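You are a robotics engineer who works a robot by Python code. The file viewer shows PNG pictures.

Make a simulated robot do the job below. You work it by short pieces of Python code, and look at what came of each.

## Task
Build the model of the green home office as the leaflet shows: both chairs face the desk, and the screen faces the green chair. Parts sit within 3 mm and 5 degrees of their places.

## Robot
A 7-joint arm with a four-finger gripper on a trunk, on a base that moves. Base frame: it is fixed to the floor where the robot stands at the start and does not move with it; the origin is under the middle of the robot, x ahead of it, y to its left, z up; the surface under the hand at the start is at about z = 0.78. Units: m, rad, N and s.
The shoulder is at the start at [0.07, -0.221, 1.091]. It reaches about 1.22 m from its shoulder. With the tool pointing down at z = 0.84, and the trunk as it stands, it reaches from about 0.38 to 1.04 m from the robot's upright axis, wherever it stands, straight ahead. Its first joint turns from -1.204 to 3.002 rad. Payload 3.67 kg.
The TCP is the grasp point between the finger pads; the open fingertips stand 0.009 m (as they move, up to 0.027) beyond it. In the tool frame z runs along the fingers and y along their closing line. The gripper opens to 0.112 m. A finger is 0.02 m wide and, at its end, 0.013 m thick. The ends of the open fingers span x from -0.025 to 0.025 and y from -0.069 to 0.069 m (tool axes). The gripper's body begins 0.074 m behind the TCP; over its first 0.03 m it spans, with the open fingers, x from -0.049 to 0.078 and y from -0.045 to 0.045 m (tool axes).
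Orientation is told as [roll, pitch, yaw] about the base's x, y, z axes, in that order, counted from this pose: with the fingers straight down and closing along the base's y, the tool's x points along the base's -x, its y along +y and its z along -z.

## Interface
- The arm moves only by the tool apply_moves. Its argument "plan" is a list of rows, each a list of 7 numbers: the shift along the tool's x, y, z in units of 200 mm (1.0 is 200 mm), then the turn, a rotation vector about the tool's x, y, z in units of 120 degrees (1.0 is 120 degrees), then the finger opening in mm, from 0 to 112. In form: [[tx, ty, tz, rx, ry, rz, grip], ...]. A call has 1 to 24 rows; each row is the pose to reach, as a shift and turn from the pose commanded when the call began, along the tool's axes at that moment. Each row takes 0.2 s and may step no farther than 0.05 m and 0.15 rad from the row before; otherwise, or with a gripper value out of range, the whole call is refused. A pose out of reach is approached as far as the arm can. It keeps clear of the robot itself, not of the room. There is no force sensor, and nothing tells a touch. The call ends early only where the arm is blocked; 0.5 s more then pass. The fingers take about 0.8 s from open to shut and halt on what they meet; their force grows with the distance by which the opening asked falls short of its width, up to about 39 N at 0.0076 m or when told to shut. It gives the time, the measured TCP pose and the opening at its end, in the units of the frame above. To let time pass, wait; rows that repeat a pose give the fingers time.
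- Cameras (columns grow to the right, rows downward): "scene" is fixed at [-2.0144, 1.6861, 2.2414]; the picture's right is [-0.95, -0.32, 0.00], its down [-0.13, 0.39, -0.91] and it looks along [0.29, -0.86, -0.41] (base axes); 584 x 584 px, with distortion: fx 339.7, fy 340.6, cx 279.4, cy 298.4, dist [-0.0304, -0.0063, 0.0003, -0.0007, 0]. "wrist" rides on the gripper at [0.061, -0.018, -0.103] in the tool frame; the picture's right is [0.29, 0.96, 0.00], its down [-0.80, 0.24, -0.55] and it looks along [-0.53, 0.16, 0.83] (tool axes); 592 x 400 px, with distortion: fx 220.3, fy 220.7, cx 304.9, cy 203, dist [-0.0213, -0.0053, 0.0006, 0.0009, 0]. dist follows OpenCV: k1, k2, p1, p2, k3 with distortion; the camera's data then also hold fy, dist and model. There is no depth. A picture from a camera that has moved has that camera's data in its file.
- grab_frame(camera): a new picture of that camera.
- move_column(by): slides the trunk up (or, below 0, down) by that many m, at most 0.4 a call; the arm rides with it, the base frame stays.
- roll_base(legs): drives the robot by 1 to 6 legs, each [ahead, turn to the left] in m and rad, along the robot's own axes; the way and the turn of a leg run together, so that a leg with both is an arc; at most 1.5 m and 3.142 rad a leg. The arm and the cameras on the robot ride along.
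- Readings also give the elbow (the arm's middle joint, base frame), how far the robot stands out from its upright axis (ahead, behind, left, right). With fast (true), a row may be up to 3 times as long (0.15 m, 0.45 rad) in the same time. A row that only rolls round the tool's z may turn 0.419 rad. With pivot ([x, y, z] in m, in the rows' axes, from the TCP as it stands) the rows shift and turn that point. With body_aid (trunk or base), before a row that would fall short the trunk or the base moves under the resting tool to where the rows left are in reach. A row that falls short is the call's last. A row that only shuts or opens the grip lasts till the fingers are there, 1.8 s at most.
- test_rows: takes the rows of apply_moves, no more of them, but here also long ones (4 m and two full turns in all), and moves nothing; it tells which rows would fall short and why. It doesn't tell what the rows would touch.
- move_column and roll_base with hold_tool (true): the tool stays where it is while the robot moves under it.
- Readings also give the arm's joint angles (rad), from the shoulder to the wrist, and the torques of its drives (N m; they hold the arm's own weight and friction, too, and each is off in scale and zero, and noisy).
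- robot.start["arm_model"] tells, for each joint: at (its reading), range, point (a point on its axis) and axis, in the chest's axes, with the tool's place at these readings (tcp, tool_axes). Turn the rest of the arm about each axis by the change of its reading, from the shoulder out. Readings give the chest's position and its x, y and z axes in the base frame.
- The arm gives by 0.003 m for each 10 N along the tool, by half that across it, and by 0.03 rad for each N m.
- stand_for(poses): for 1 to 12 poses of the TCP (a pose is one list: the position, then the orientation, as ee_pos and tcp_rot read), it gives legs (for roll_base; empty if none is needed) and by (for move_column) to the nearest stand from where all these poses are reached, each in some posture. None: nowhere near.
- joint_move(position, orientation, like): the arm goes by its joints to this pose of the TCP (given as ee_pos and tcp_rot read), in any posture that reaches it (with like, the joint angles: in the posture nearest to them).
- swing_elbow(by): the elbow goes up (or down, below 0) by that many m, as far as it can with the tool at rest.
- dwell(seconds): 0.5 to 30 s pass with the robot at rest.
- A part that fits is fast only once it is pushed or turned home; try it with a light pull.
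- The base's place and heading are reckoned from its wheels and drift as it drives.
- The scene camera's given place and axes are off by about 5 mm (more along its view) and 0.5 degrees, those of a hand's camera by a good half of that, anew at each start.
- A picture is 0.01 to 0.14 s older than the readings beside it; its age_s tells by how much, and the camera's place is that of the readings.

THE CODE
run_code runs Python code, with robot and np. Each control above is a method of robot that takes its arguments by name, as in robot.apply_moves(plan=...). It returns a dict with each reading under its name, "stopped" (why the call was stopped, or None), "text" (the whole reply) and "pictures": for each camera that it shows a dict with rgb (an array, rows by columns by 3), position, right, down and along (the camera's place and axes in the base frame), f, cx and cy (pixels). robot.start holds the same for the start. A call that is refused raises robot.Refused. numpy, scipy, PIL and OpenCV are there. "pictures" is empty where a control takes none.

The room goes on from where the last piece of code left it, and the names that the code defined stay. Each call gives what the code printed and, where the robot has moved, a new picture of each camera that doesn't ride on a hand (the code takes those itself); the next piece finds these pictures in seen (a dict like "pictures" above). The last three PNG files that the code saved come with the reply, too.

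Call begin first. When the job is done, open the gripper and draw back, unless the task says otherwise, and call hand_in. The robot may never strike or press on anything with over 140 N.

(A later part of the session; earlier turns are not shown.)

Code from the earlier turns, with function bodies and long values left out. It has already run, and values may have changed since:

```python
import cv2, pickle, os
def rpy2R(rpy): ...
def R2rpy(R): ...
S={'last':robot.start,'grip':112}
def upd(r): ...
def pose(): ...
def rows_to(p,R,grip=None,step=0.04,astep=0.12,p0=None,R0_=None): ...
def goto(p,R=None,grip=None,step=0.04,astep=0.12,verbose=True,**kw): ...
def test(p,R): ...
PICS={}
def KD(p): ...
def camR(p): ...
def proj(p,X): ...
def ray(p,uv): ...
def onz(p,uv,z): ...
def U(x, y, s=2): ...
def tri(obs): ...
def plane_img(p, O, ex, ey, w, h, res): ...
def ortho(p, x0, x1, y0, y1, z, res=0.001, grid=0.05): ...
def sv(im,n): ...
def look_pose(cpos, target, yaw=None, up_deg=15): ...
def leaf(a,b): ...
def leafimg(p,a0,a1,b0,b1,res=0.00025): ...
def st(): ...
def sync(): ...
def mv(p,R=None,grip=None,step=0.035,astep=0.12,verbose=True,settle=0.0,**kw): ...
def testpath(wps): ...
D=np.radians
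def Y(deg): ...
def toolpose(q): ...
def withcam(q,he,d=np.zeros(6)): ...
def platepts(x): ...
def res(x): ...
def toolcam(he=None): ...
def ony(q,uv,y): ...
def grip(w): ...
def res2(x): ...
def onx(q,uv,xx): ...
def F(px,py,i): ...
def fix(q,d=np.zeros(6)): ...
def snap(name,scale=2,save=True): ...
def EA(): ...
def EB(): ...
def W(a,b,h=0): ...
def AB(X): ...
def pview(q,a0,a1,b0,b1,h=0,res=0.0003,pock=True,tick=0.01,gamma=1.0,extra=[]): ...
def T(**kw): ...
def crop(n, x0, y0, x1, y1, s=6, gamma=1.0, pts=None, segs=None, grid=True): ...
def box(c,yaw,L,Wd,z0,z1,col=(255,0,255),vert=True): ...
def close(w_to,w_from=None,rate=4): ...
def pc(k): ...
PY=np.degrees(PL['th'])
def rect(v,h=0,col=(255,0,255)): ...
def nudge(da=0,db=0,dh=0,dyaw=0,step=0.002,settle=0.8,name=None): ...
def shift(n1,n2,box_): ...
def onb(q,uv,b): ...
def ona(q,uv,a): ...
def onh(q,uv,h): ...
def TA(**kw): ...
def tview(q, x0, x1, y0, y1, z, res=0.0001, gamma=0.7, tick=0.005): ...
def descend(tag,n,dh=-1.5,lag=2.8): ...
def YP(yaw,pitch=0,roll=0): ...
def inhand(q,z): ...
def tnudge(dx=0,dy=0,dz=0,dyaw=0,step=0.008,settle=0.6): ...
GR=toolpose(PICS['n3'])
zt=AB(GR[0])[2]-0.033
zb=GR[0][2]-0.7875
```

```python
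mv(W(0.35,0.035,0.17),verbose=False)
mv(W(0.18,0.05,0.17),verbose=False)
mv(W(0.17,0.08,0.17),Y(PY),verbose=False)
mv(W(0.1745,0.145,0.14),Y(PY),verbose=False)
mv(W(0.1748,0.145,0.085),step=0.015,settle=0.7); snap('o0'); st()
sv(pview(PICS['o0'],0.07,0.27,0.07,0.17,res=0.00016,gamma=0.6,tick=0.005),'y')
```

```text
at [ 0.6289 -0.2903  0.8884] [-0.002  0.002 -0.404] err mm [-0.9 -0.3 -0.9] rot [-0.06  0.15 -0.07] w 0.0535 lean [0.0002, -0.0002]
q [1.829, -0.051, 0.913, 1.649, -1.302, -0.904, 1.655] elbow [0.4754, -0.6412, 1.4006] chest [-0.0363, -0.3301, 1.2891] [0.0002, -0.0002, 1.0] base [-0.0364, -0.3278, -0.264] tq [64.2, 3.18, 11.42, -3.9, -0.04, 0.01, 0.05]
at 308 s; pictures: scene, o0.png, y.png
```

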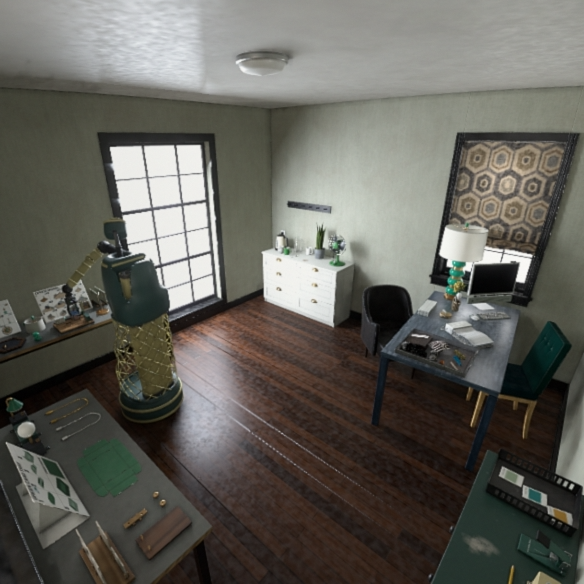

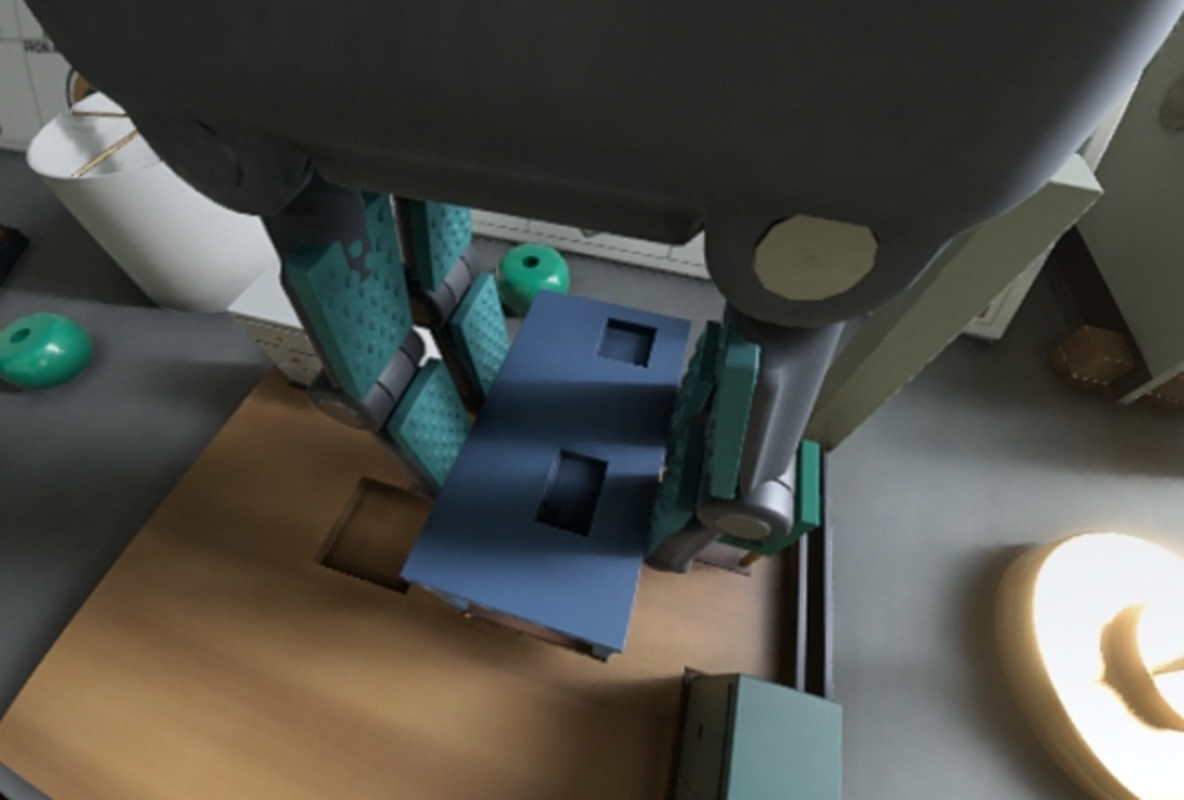

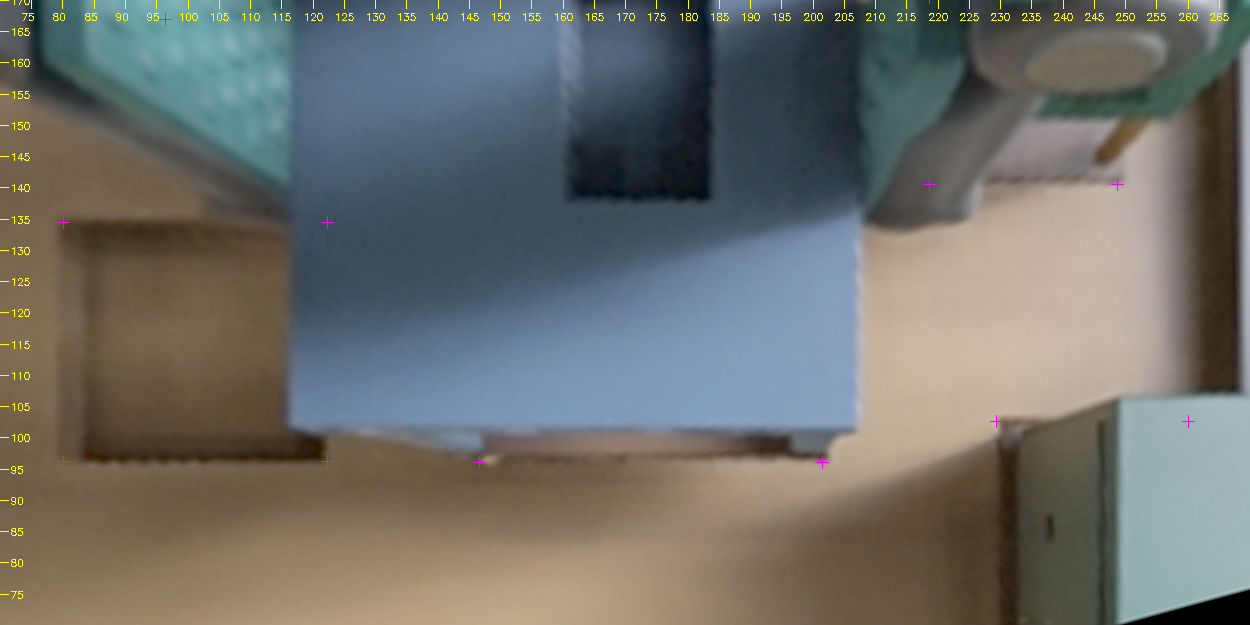

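```python
print(np.round(1000*AB(toolpose(PICS['o0'])[0]),1))
nudge(0.3,0.5,-16.5,step=0.004,name='o1')
sv(pview(PICS['o1'],0.07,0.27,0.08,0.15,res=0.00016,gamma=0.6,tick=0.005),'y')
```

```text
[175.3 144.6  84.5]
cmd [175.1 145.5  68.5] meas [175.3 144.3  68.1] rot [-0.05  0.12 -0.15] w 0.0535 tq [64.96, 2.56, 11.55, -4.23, -0.06, -0.05, 0.0]
at 310 s; pictures: scene, y.png
```

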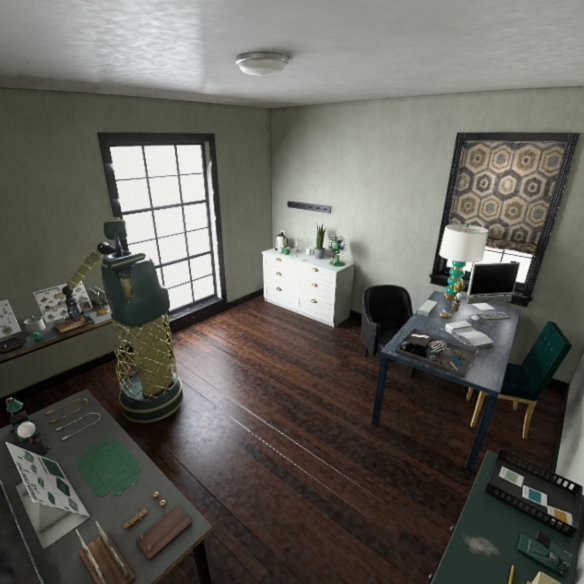

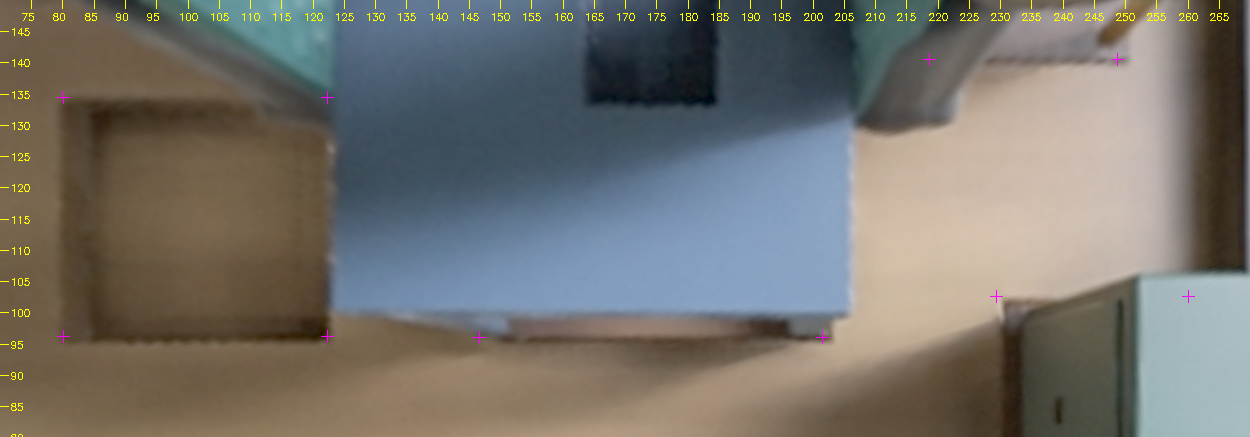

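```python
nudge(0.6,0,-0.5,name='o2')
n=descend('o3',9,lag=2.5)
sv(pview(PICS[n],0.07,0.27,0.08,0.15,res=0.00016,gamma=0.6,tick=0.005),'y'); print(shift('o1',n,(530,440,620,540)))
```

```text
cmd [175.7 145.5  68. ] meas [175.8 145.   67.4] rot [-0.05  0.09 -0.16] w 0.0535 tq [64.51, 2.84, 11.64, -3.64, -0.07, -0.07, 0.06]
cmd [175.7 145.5  66.5] meas [175.6 144.4  65.5] rot [-0.08  0.14 -0.28] w 0.0535 tq [65.03, 2.71, 11.6, -3.77, -0.07, 0.02, 0.06]
cmd [175.7 145.5  65. ] meas [175.  145.1  65.1] rot [ 0.02  0.1  -0.18] w 0.0535 tq [64.93, 3.0, 12.06, -3.9, -0.08, -0.15, 0.01]
cmd [175.7 145.5  63.5] meas [175.7 145.2  63.9] rot [0.22 0.2  0.02] w 0.0535 tq [63.76, 4.03, 10.58, -4.36, -0.16, -0.5, 0.07]
cmd [175.7 145.5  62. ] meas [175.9 145.6  61.7] rot [ 0.26 -0.04  0.04] w 0.0535 tq [63.25, 3.83, 10.23, -3.21, 0.16, -0.73, 0.16]
cmd [175.7 145.5  60.5] meas [176.  145.5  60.6] rot [ 0.18 -0.05  0.08] w 0.0535 tq [62.82, 3.48, 9.97, -3.36, 0.28, -0.79, 0.21]
cmd [175.7 145.5  59. ] meas [175.9 145.5  60.5] rot [ 0.12 -0.03  0.08] w 0.0535 tq [61.63, 2.98, 9.86, -2.93, 0.31, -0.75, 0.15]
cmd [175.7 145.5  57.5] meas [175.8 145.8  60.3] rot [0.03 0.01 0.07] w 0.0535 tq [58.44, 2.95, 8.63, -2.08, 0.25, -0.63, 0.19]
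stall
[0.01 0.02 1.  ]
at 319 s; pictures: scene, y.png
```

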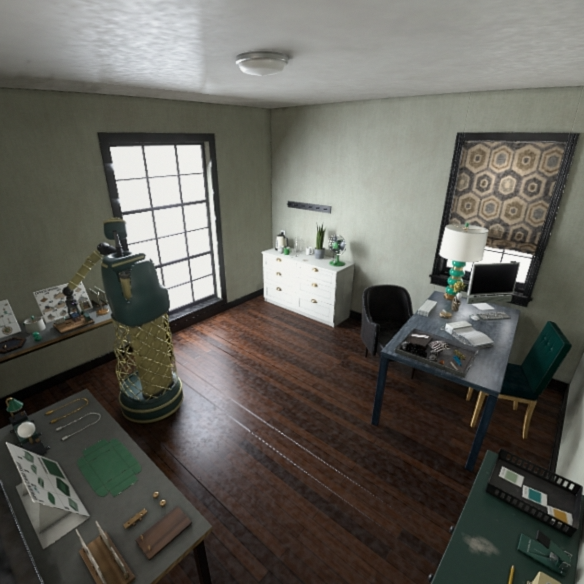

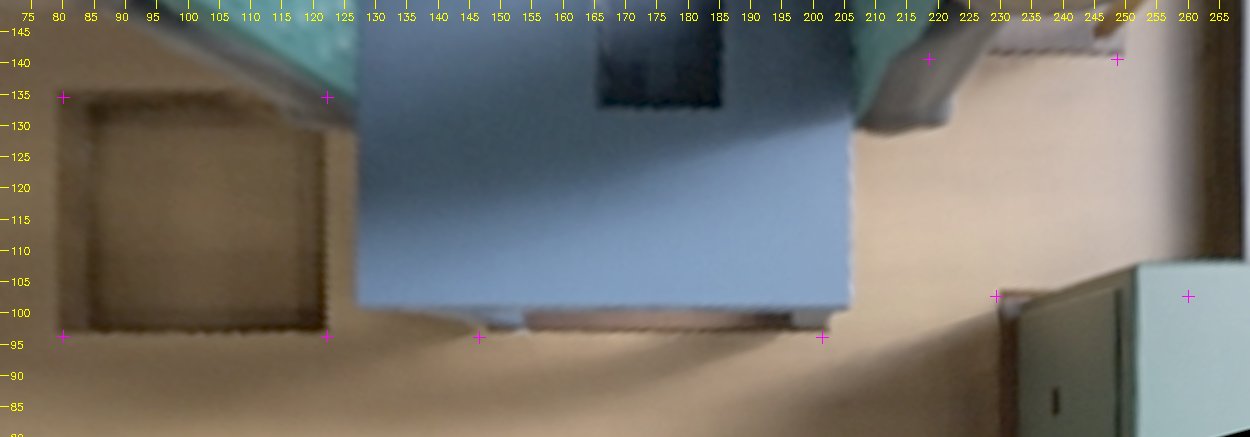

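```python
nudge(0,0,2.5)
grip(58); grip(64)
nudge(0,0,60,step=0.015,settle=0)
mv(W(0.16,0.11,0.13),Y(PY),grip=100,settle=0.6); snap('o4')
mv(W(0.2,0.03,0.27),Y(PY-10),grip=112,verbose=False)
mv([0.42,-0.85,1.07],Y(-50),verbose=False)
mv([0.465,-0.945,0.89],YP(-90,-15),settle=0.7); snap('p0',save=False); st()
mv([0.46,-0.96,0.91],YP(-40,0),verbose=False)
mv([0.455,-0.965,0.885],YP(0,-15),settle=0.7); snap('p1',save=False); st()
sv(np.hstack([crop('p0',490,400,690,640,s=6,gamma=0.55),crop('p1',490,400,690,640,s=6,gamma=0.55)]),'x')
```

```text
cmd [175.7 145.5  60. ] meas [175.8 145.6  61.1] rot [ 0.1   0.08 -0.07] w 0.0535 tq [62.68, 3.05, 9.65, -3.76, -0.04, -0.4, 0.1]
grip 58 -> 0.0585
grip 64 -> 0.0646
cmd [175.7 145.5 120. ] meas [174.9 144.2 119. ] rot [ 0.1   0.08 -0.07] w 0.0646 tq [63.17, 2.9, 11.64, -4.58, 0.03, -0.13, -0.01]
at [ 0.6004 -0.2655  0.932 ] [ 0.001  0.004 -0.404] err mm [-3.  -2.8 -2.3] rot [ 0.14  0.19 -0.07] w 0.1005 lean [0.0003, -0.0004]
at [ 0.4623 -0.9454  0.8909] [ 0.006 -0.266 -1.573] err mm [-2.7 -0.4  0.9] rot [-0.24 -0.33 -0.04] w 0.1121 lean [0.0002, -0.0006]
q [2.124, 0.962, 0.428, 1.969, -1.784, -0.993, 2.276] elbow [0.1363, -1.0378, 1.423] chest [-0.036, -0.3293, 1.2884] [0.0002, -0.0006, 1.0] base [-0.0364, -0.3278, -0.264] tq [48.22, -10.85, 10.67, -1.75, -0.46, -0.33, 0.0]
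at [ 0.4541 -0.9643  0.8851] [-0.002 -0.259 -0.002] err mm [-0.9  0.7  0.1] rot [-0.11  0.16 -0.14] w 0.1121 lean [0.0, -0.0008]
q [2.187, 1.211, 0.408, 1.97, -1.744, -0.728, 0.476] elbow [0.0202, -1.0718, 1.375] chest [-0.0369, -0.3308, 1.2896] [0.0, -0.0008, 1.0] base [-0.0364, -0.3278, -0.264] tq [39.07, -15.15, 12.2, -0.21, -0.3, 0.26, 0.11]
at 338 s; pictures: scene, o4.png, x.png
```

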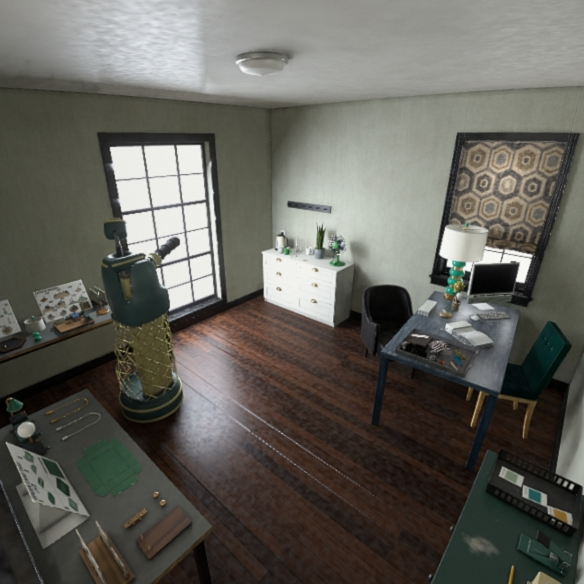

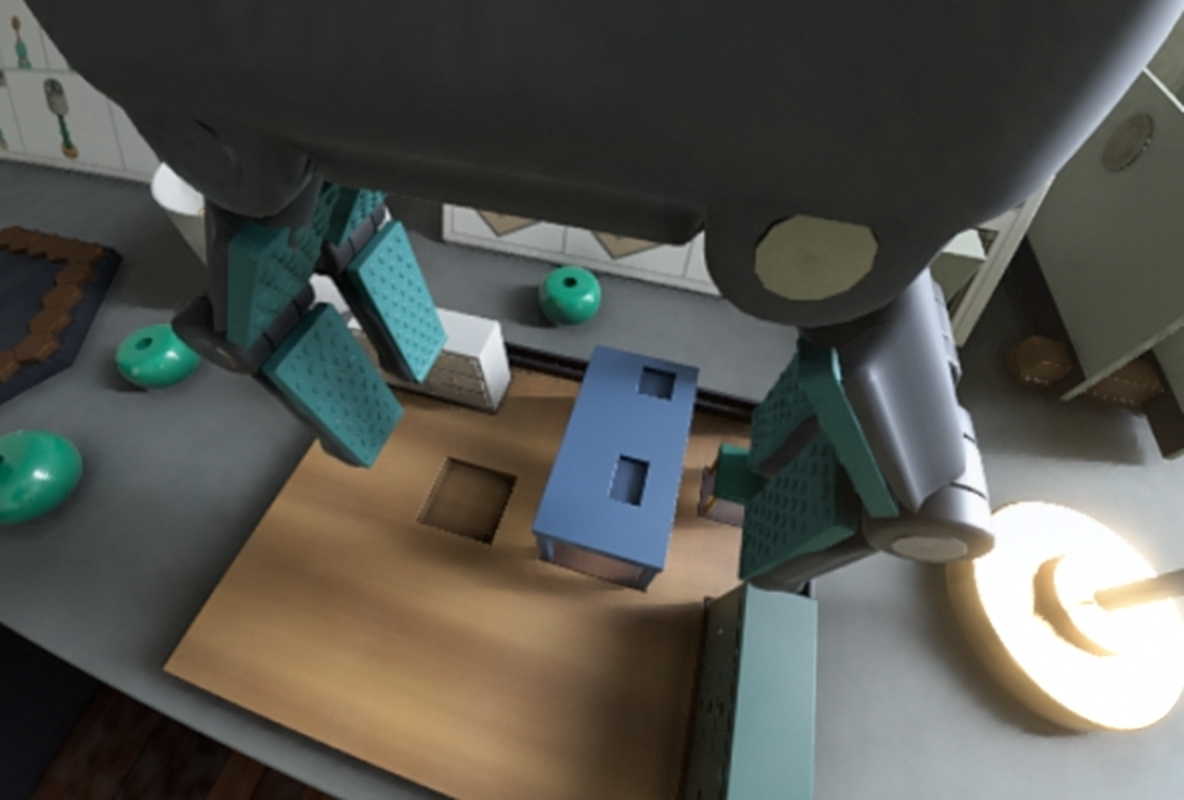

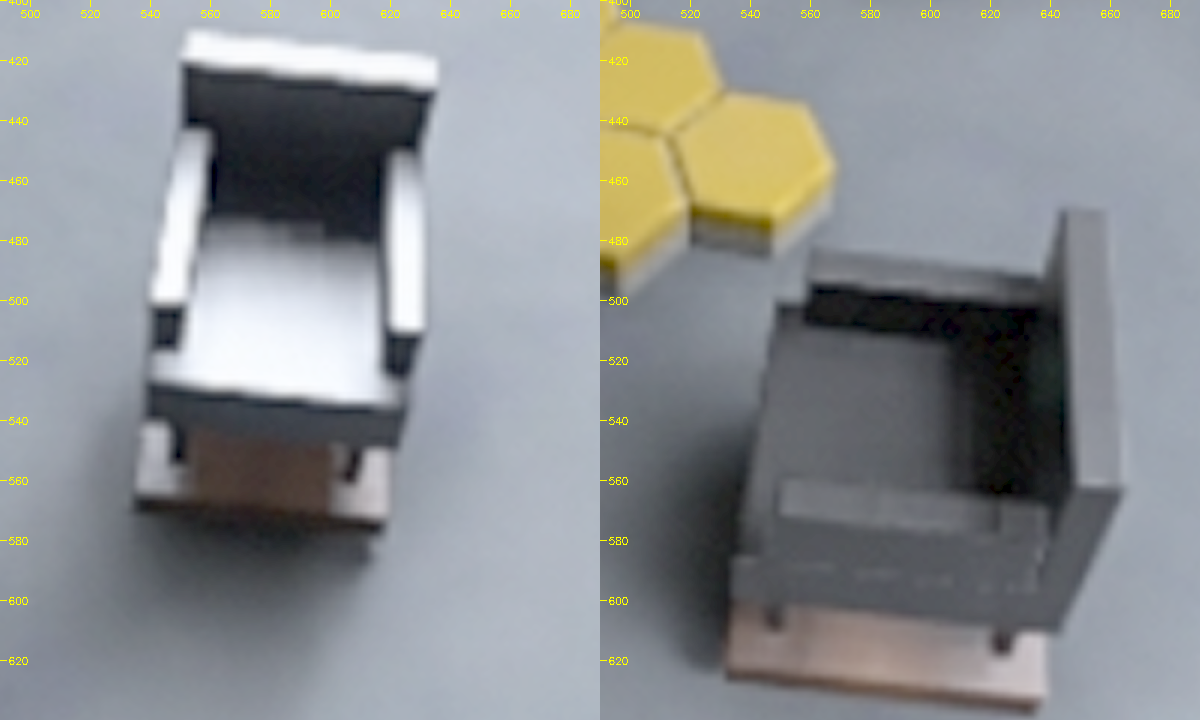

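```python
print('back top'); b1=T(p0=(553,410),p1=(658,470)); b2=T(p0=(636.5,420),p1=(664,563)); b3=T(p0=(550.5,422),p1=(644,469.5)); b4=T(p0=(635,430),p1=(648,562))
print('arm front'); a1=T(p0=(540,500),p1=(560,483)); a2=T(p0=(631.5,511),p1=(550,572))
print('seat front'); s1=T(p0=(540,526),p1=(549,500)); s2=T(p0=(625,536),p1=(534,585))
print('base'); c1=T(p0=(618,577),p1=(532,627)); print(onz(PICS['p0'],[U(535,569),U(618,577)],0.781),onz(PICS['p1'],[U(532,627),U(636,637)],0.781))
for u,v in [(b1,b2),(b3,b4),(a1,a2),(s1,s2)]: d=u-v; print(np.linalg.norm(d),np.degrees(np.arctan2(d[1],d[0])))
print((b1+b2+s1+s2)/4)
```

```text
back top
[ 0.4807 -0.9927  0.8422] [0.5, 0.5]
[ 0.446  -0.9995  0.8417] [0.3, 0.3]
[ 0.4803 -0.9877  0.8404] [0.1, 0.1]
[ 0.4455 -0.9948  0.8404] [0.3, 0.3]
arm front
[ 0.4743 -0.9582  0.8274] [0.4, 0.4]
[ 0.4395 -0.9655  0.8266] [0.2, 0.2]
seat front
[ 0.4729 -0.9544  0.8158] [0.3, 0.3]
[ 0.4391 -0.9606  0.8154] [0.8, 0.8]
base
[ 0.4374 -0.9606  0.7813] [0.8, 0.8]
[[ 0.47478083 -0.95343088  0.781     ]
 [ 0.43811387 -0.96129669  0.781     ]] [[ 0.43675869 -0.96022102  0.781     ]
 [ 0.44553275 -1.00081488  0.781     ]]
0.03544461829492116 10.991109281322899
0.03552966322292719 11.614345683025142
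0.035483611799491555 11.82092362665109
0.034356349204729394 10.396372107954527
[ 0.45968678 -0.97679925  0.8287962 ]
at 338 s; pictures: none, as the robot has not moved
```

```python
BC=np.array([0.4600,-0.9771,0.839])
mv([0.46,-0.97,0.91],Y(-40),grip=60,verbose=False)
mv(BC+[0,0,0.04],Y(-78.5),step=0.02,settle=0.7); snap('p2',save=False)
sv(np.hstack([tview(PICS['p2'],-0.035,0.035,-0.035,0.035,inhand(PICS['p2'],[[0.46,-0.977,z]])[0,2],gamma=0.55) for z in (0.827,0.787)]),'x')
```

```text
at [ 0.4589 -0.9771  0.8804] [-0.004  0.001 -1.365] err mm [-1.1  0.   1.4] rot [0.01 0.24 0.29] w 0.0599 lean [0.0, -0.0008]
at 342 s; pictures: scene, x.png
```

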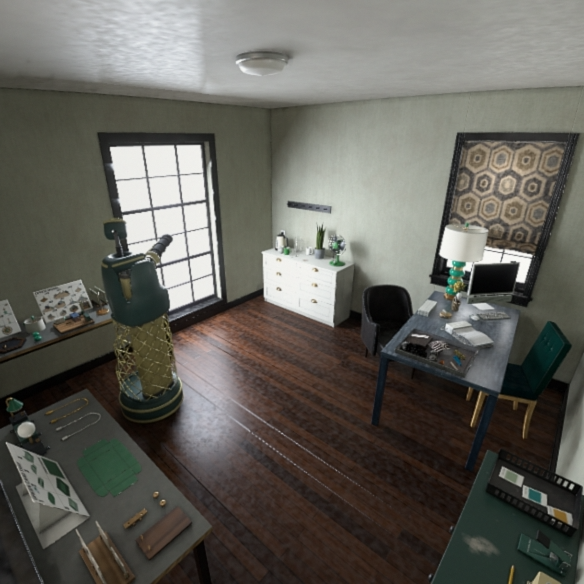

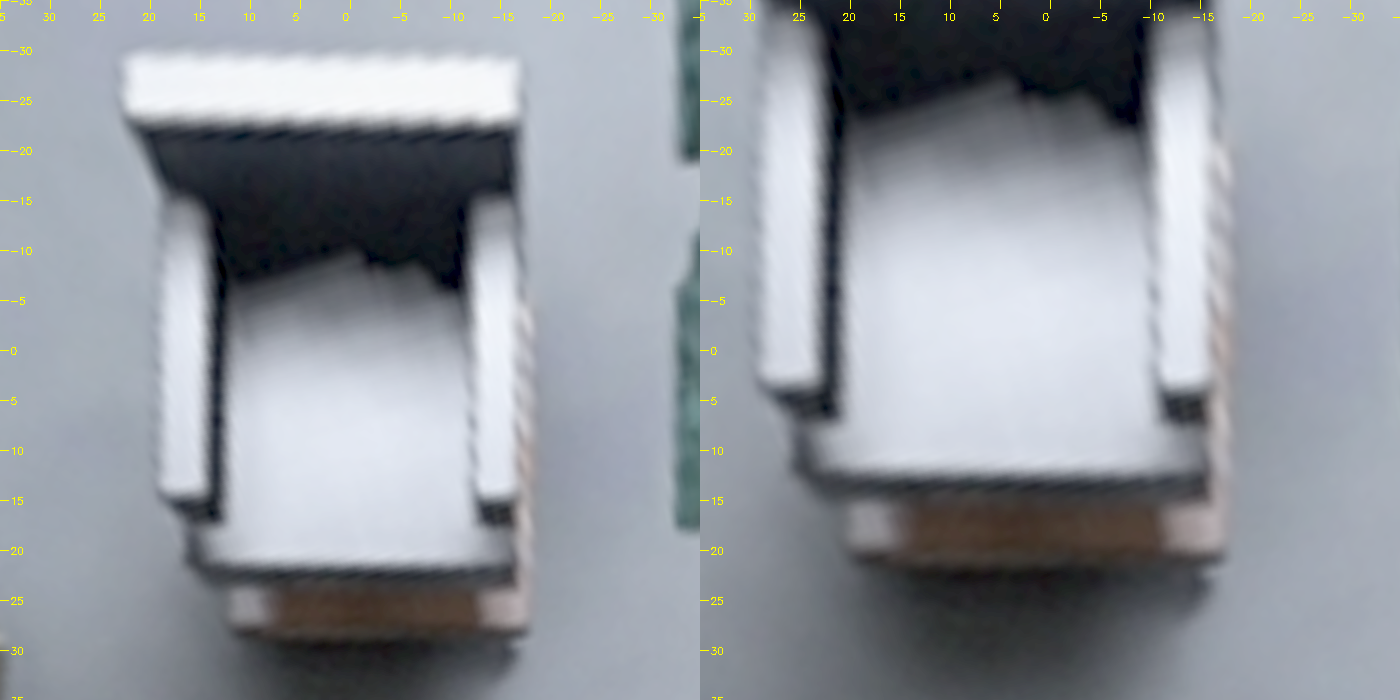

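```python
grip(50)
tnudge(-0.5,0.9,41)
close(30.5); snap('p3',save=False); GR=toolpose(PICS['p3']); print(GR[0])
mv(S['cmd'][0]+[0,0,0.04],step=0.008,settle=0.6); snap('p4',save=False)
zb=GR[0][2]-0.7868; print(zb)
sv(np.hstack([tview(PICS[n],-0.03,0.035,-0.035,0.035,zb,gamma=0.55) for n in ('p3','p4')]),'x')
```

```text
grip 50 -> 0.0498
at [ 0.4609 -0.9769  0.8384] [-0.004  0.003 -1.365] err mm [-0.1  0.5  0.4] rot [0.12 0.26 0.29] w 0.0498 lean [0.0, -0.0008]
closed to 30.5 reads 0.0359
[ 0.46118202 -0.97773396  0.838317  ]
at [ 0.4607 -0.9782  0.8789] [-0.002 -0.004 -1.369] err mm [-0.3 -0.8  0.9] rot [-0.25  0.07  0.06] w 0.0359 lean [0.0001, -0.0009]
0.05151700000132997
at 351 s; pictures: scene, x.png
```

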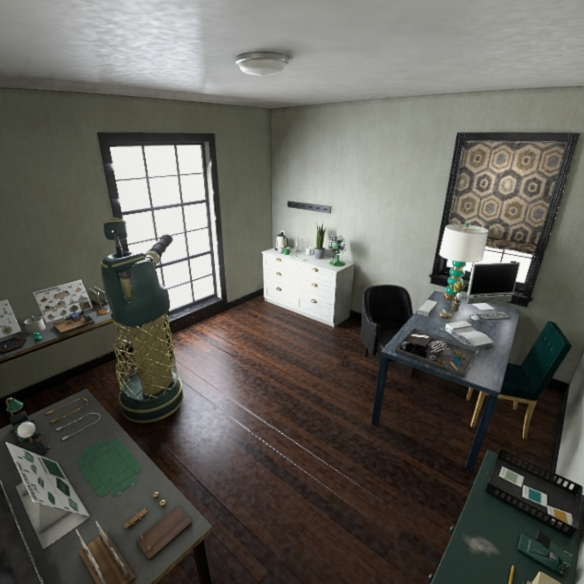

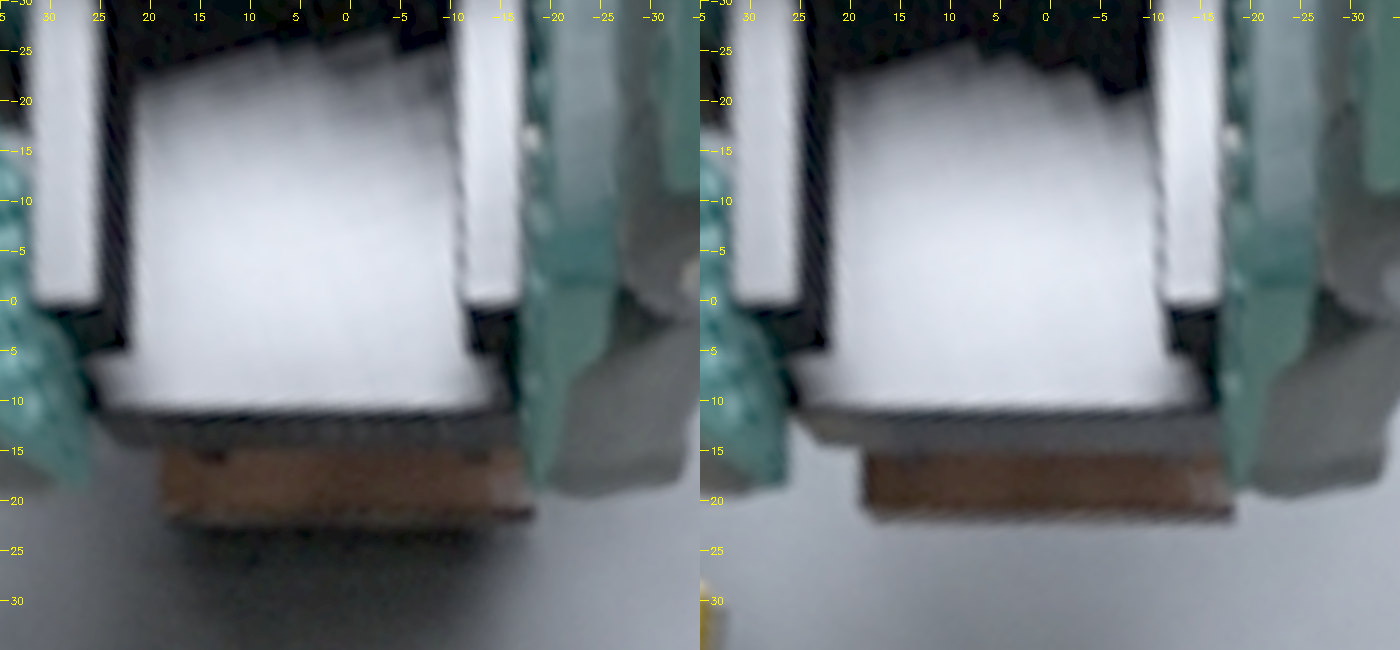

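```python
mv([0.45,-0.93,1.0],verbose=False)
mv([0.42,-0.82,1.09],Y(-20),verbose=False)
mv([0.46,-0.40,1.10],Y(30),verbose=False)
mv(W(0.10,0.09,0.2),Y(PY+90),verbose=False)
mv(W(0.085,0.085,0.085),Y(PY+90),step=0.025,settle=0.7); snap('q0',save=False); st()
sv(pview(PICS['q0'],0.06,0.21,0.07,0.18,res=0.00016,gamma=0.6,tick=0.005),'x')
mv(W(0.1008,0.1158,0.08),step=0.015,verbose=False)
nudge(0,0,-19.5,step=0.004,name='q1')
sv(pview(PICS['q1'],0.09,0.18,0.08,0.17,res=0.0001,gamma=0.6,tick=0.005),'y')
```

```text
at [ 0.6113 -0.1846  0.8867] [0.    0.    1.167] err mm [ 1.5 -0.7 -2.6] rot [ 0.    0.   -0.06] w 0.0359 lean [0.0003, 0.0]
q [1.756, -0.182, 1.016, 1.56, -1.346, -0.997, 0.187] elbow [0.4886, -0.5739, 1.3652] chest [-0.0352, -0.3293, 1.2892] [0.0003, 0.0, 1.0] base [-0.0364, -0.3278, -0.264] tq [61.61, 3.14, 12.2, -3.33, -0.05, -0.16, -0.06]
cmd [100.8 115.8  60.5] meas [100.2 116.2  58.9] rot [-0.01  0.05 -0.05] w 0.0359 tq [63.71, 2.75, 12.49, -3.53, -0.08, -0.02, -0.02]
at 366 s; pictures: scene, x.png, y.png
```

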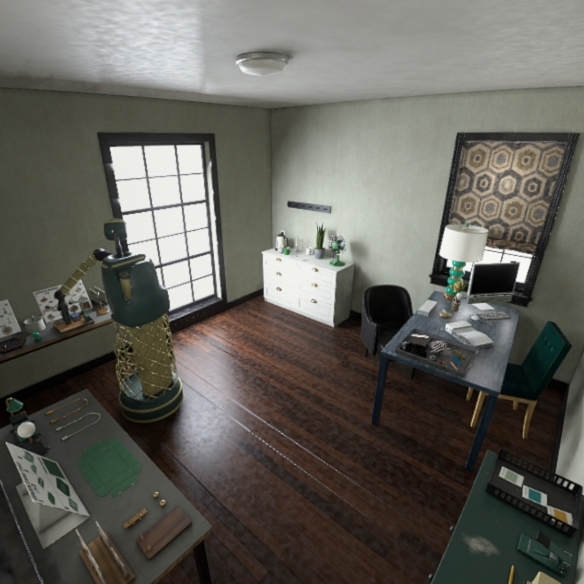

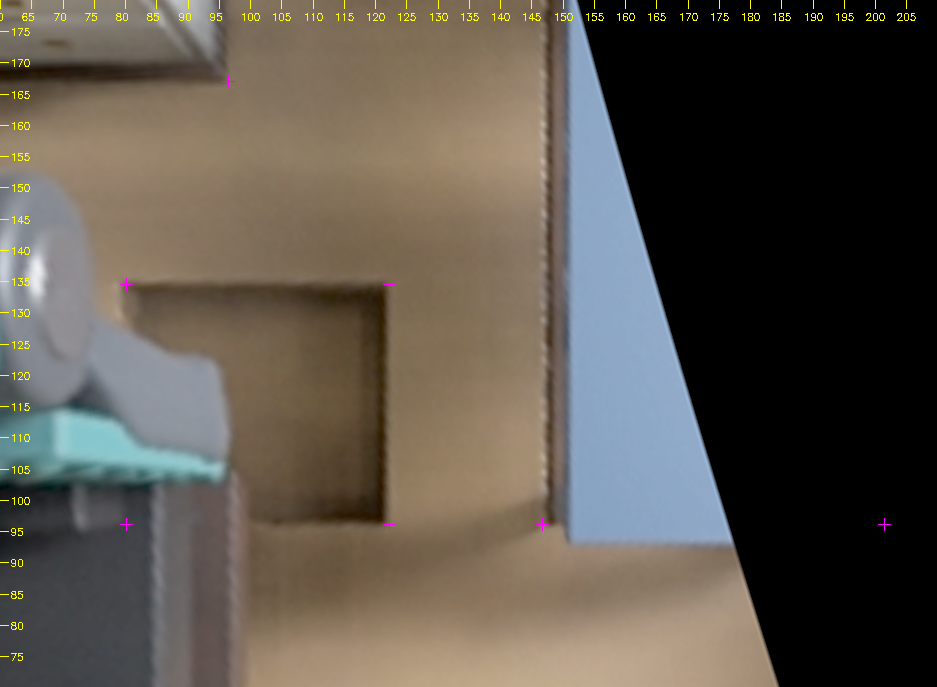

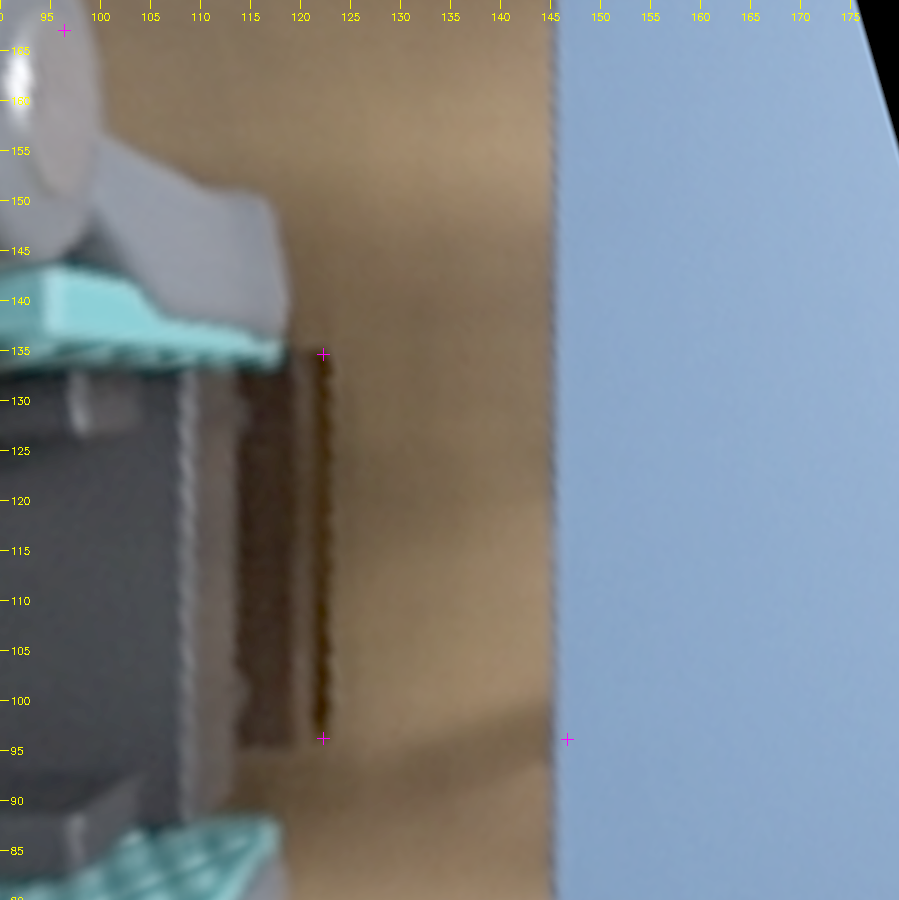

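```python
nudge(0.8,-0.2,0,name='q2')
im=pview(PICS['q2'],0.10,0.15,0.08,0.15,res=0.0001,gamma=0.6,tick=0.005)
n=descend('q3',9,lag=2.3)
sv(np.hstack([im,pview(PICS[n],0.10,0.15,0.08,0.15,res=0.0001,gamma=0.6,tick=0.005)]),'y')
```

```text
cmd [101.6 115.6  60.5] meas [100.9 114.8  59. ] rot [ 0.01  0.07 -0.02] w 0.0359 tq [62.85, 2.17, 12.24, -3.51, -0.12, -0.04, 0.0]
cmd [101.6 115.6  59. ] meas [100.5 115.2  58. ] rot [-0.01  0.04 -0.04] w 0.0359 tq [63.25, 2.3, 12.31, -3.89, -0.1, -0.14, 0.02]
cmd [101.6 115.6  57.5] meas [100.8 116.2  56.5] rot [-0.05  0.06 -0.03] w 0.0359 tq [63.97, 2.37, 12.73, -3.61, -0.07, -0.06, 0.01]
cmd [101.6 115.6  56. ] meas [100.9 115.9  55.7] rot [ 0.04  0.05 -0.02] w 0.0359 tq [63.93, 2.31, 12.13, -3.4, -0.13, -0.08, 0.01]
cmd [101.6 115.6  54.5] meas [100.3 115.3  54.1] rot [-0.09  0.1  -0.03] w 0.0359 tq [63.12, 1.66, 13.02, -3.88, 0.05, 0.13, -0.03]
cmd [101.6 115.6  53. ] meas [100.5 115.9  51.3] rot [-0.05  0.07 -0.02] w 0.0359 tq [63.74, 1.96, 12.24, -3.56, -0.2, 0.0, 0.07]
cmd [101.6 115.6  51.5] meas [100.5 116.   50.9] rot [ 0.11  0.   -0.03] w 0.0359 tq [61.64, 2.64, 11.64, -2.97, -0.09, -0.03, 0.03]
cmd [101.6 115.6  50. ] meas [101.7 115.9  51.2] rot [ 0.2  -0.07  0.02] w 0.0359 tq [58.8, 1.55, 10.61, -2.43, 0.24, -0.31, 0.05]
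cmd [101.6 115.6  48.5] meas [101.7 116.   51.2] rot [ 0.19 -0.03  0.03] w 0.0359 tq [57.82, 1.89, 9.52, -2.8, -0.02, -0.05, 0.03]
stall
at 376 s; pictures: scene, y.png
```

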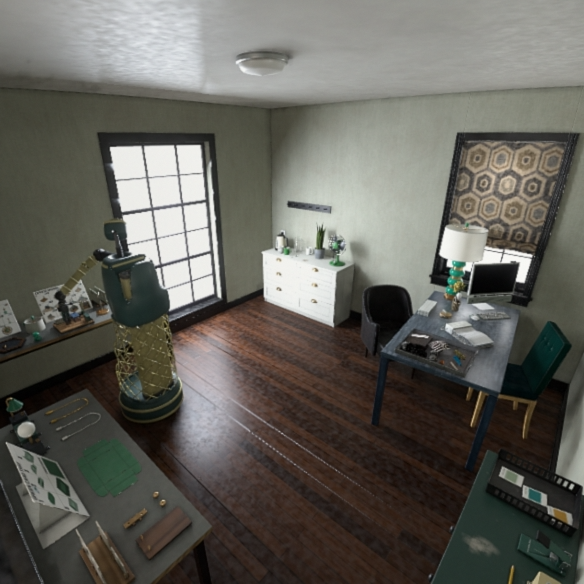

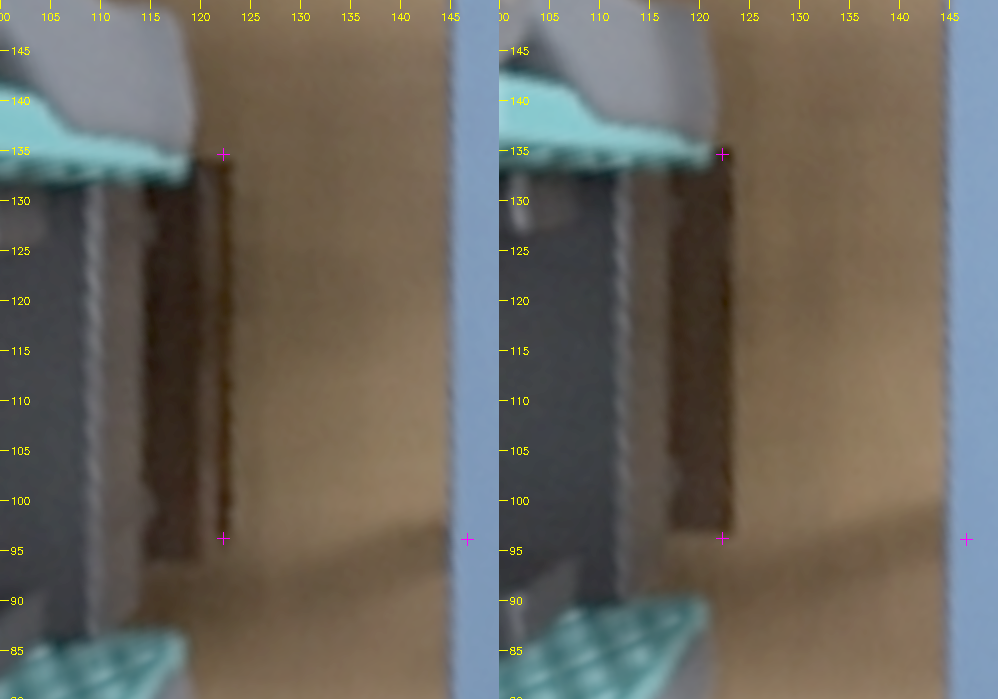

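```python
nudge(0,0,2.5)
grip(40); grip(48)
nudge(0,0,70,step=0.015,settle=0)
mv(W(0.14,0.12,0.15),Y(PY),grip=90,verbose=False)
mv(W(0.175,0.15,0.105),Y(PY),step=0.02,settle=0.7); snap('r0')
sv(pview(PICS['r0'],0.135,0.215,0.085,0.21,h=0.0505,res=0.00012,gamma=0.7,tick=0.005,pock=False),'x')
mv(W(0.18,0.06,0.2),verbose=False)
mv([0.39,-0.50,1.0],Y(-60),grip=112,verbose=False)
mv([0.39,-0.54,0.90],YP(-80,-10),step=0.025,settle=0.7); snap('r1',save=False); st()
mv([0.385,-0.55,0.90],YP(0,-10),step=0.025,settle=0.7); snap('r2',save=False); st()
sv(np.hstack([crop('r1',490,400,730,660,s=5,gamma=1),crop('r2',490,400,730,660,s=5,gamma=1)]),'y')
```

```text
cmd [101.6 115.6  51. ] meas [103.3 116.7  51.5] rot [0.2  0.04 0.  ] w 0.0359 tq [61.24, 2.25, 10.99, -3.43, -0.14, -0.16, 0.03]
grip 40 -> 0.0394
grip 48 -> 0.0474
cmd [101.6 115.6 121. ] meas [102.4 113.5 121.2] rot [0.2  0.04 0.  ] w 0.0474 tq [61.84, 3.67, 12.58, -4.85, -0.03, -0.04, -0.03]
at [ 0.6325 -0.2925  0.9091] [ 0.001  0.    -0.4  ] err mm [-1.8 -0.3 -0.2] rot [ 0.05 -0.02  0.16] w 0.0903 lean [0.0001, -0.0001]
at [ 0.3909 -0.5405  0.8984] [ 0.002 -0.175 -1.398] err mm [ 0.9 -0.5 -1.6] rot [-0.01 -0.12 -0.08] w 0.112 lean [0.0001, -0.0006]
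q [1.869, 0.478, 0.822, 2.367, -1.862, -1.134, 3.012] elbow [0.3608, -0.8907, 1.4002] chest [-0.0357, -0.3301, 1.2839] [0.0001, -0.0006, 1.0] base [-0.0364, -0.3278, -0.264] tq [52.47, -1.4, 9.27, 2.25, -0.14, -0.26, 0.02]
at [ 0.3857 -0.5495  0.9004] [ 0.003 -0.175 -0.001] err mm [0.7 0.5 0.4] rot [ 0.17 -0.03 -0.03] w 0.112 lean [0.0001, -0.0004]
q [2.032, 0.45, 0.588, 2.449, -2.159, -0.805, 1.834] elbow [0.3415, -0.8777, 1.4698] chest [-0.0375, -0.3304, 1.2847] [0.0001, -0.0004, 1.0] base [-0.0364, -0.3278, -0.264] tq [49.15, -2.24, 7.42, 2.46, -0.36, -0.21, 0.1]
at 397 s; pictures: scene, r0.png, x.png, y.png
```

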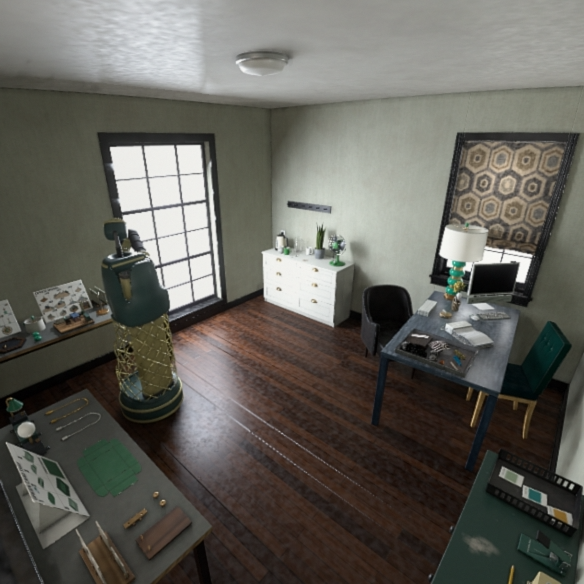

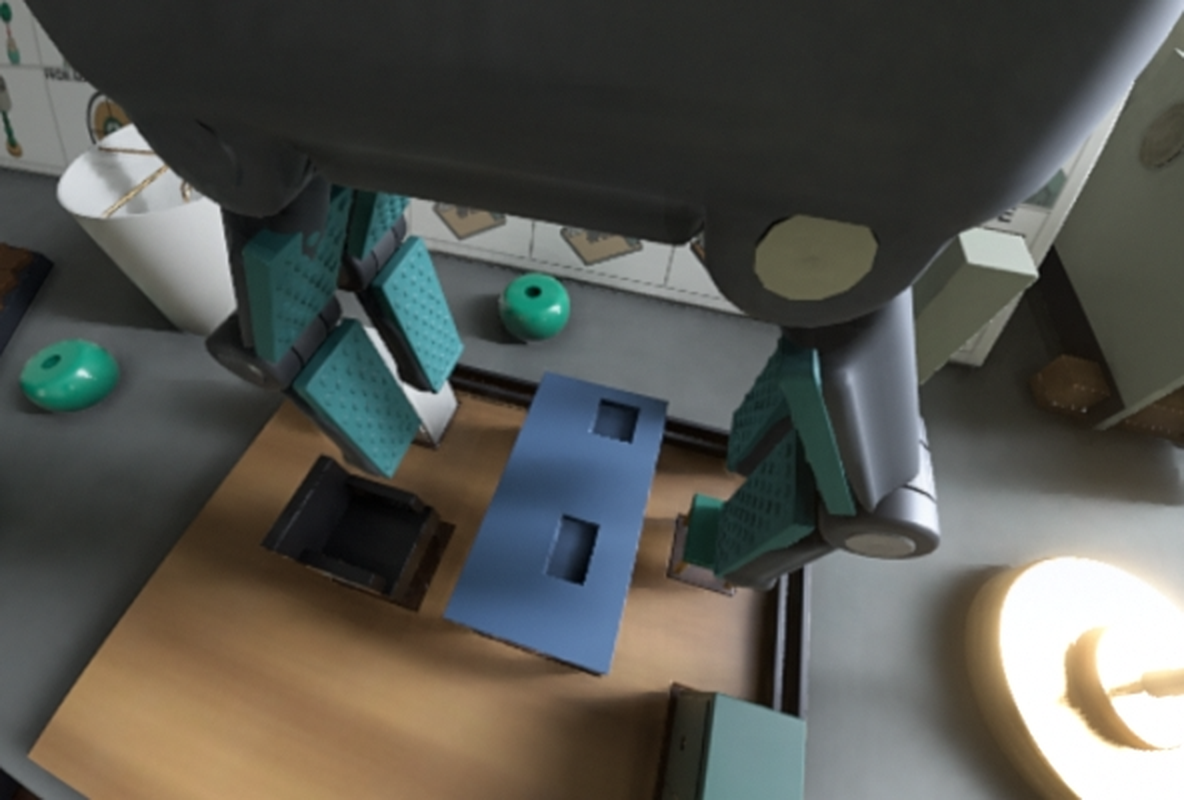

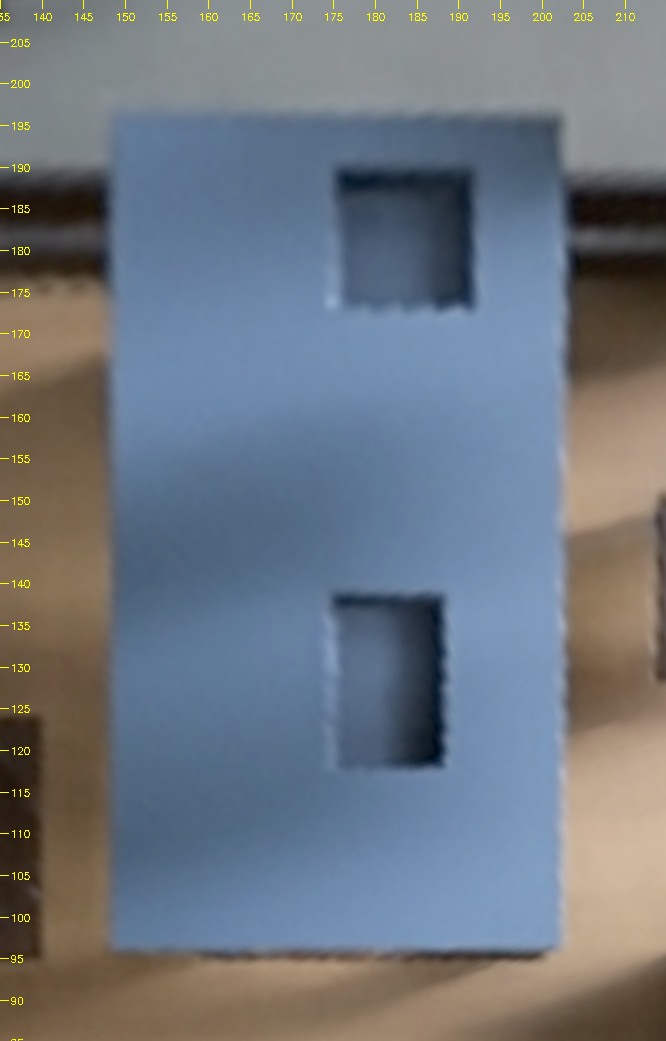

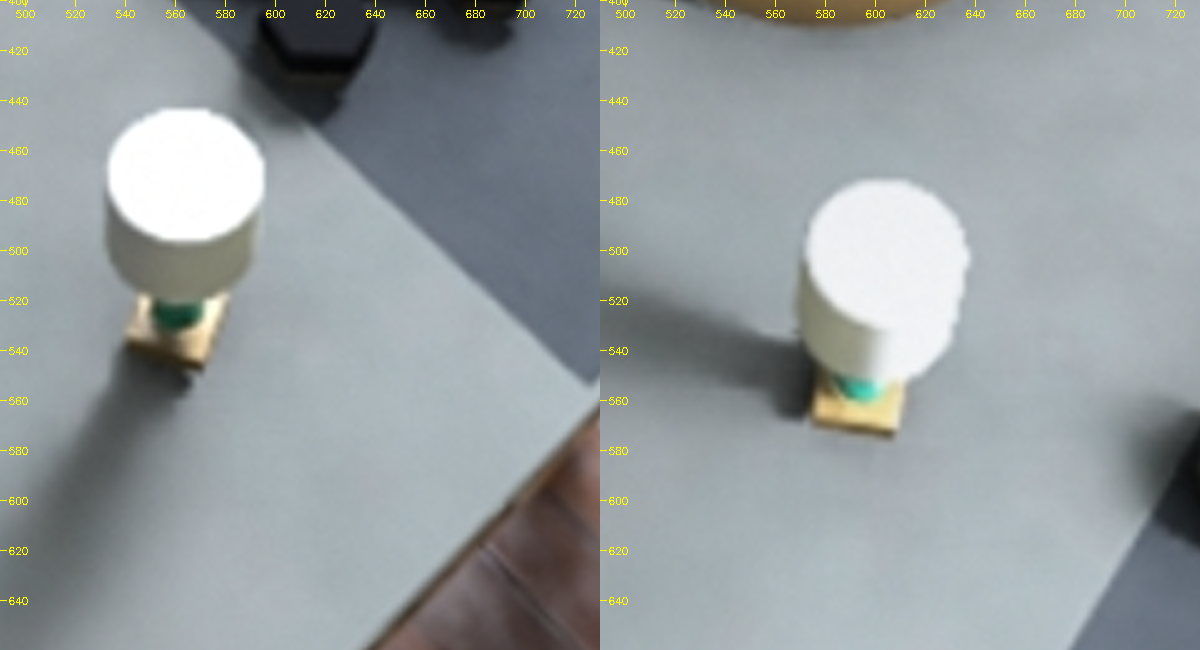

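```python
DESK=np.array([0.1481,0.2026,0.0960,0.1965]); PLAMP=np.array([0.1750,0.1920,0.1729,0.1902]); PMON=np.array([0.1745,0.1883,0.1178,0.1388])
LT=T(r1=(564,469),r2=(605,502))
T(r1=(572,543),r2=(575,567.5))
def wview(q,c,half,z,res=0.0001,gamma=0.8,yaw=0):
    e1=np.array([np.cos(D(yaw)),np.sin(D(yaw)),0]); e2=np.array([-np.sin(D(yaw)),np.cos(D(yaw)),0]); n=int(2*half/res)
    im=plane_img(q,np.array([c[0],c[1],z])+e1*half+e2*half,-e2,-e1,n,n,res); im=(255*(im/255.)**gamma).astype(np.uint8)
    for t in np.arange(-half,half,0.005):
        i=int(round((half-t)/res)); cv2.line(im,(i,0),(i,8),(255,255,0),1); cv2.putText(im,'%d'%round(t*1000),(i-8,20),0,0.33,(255,255,0),1); cv2.line(im,(0,i),(8,i),(255,255,0),1); cv2.putText(im,'%d'%round(t*1000),(10,i+4),0,0.33,(255,255,0),1)
    cv2.drawMarker(im,(n//2,n//2),(255,0,255),cv2.MARKER_CROSS,15,1)
    return im
sv(np.vstack([np.hstack([wview(PICS[n],LT,0.02,z) for n in ('r1','r2','n1')]) for z in (LT[2],0.786)]),'x')
```

```text
[ 0.4012 -0.5619  0.8346] [0.6, 0.6]
[ 0.3917 -0.5547  0.7878] [1.0, 1.0]
at 397 s; pictures: x.png
```

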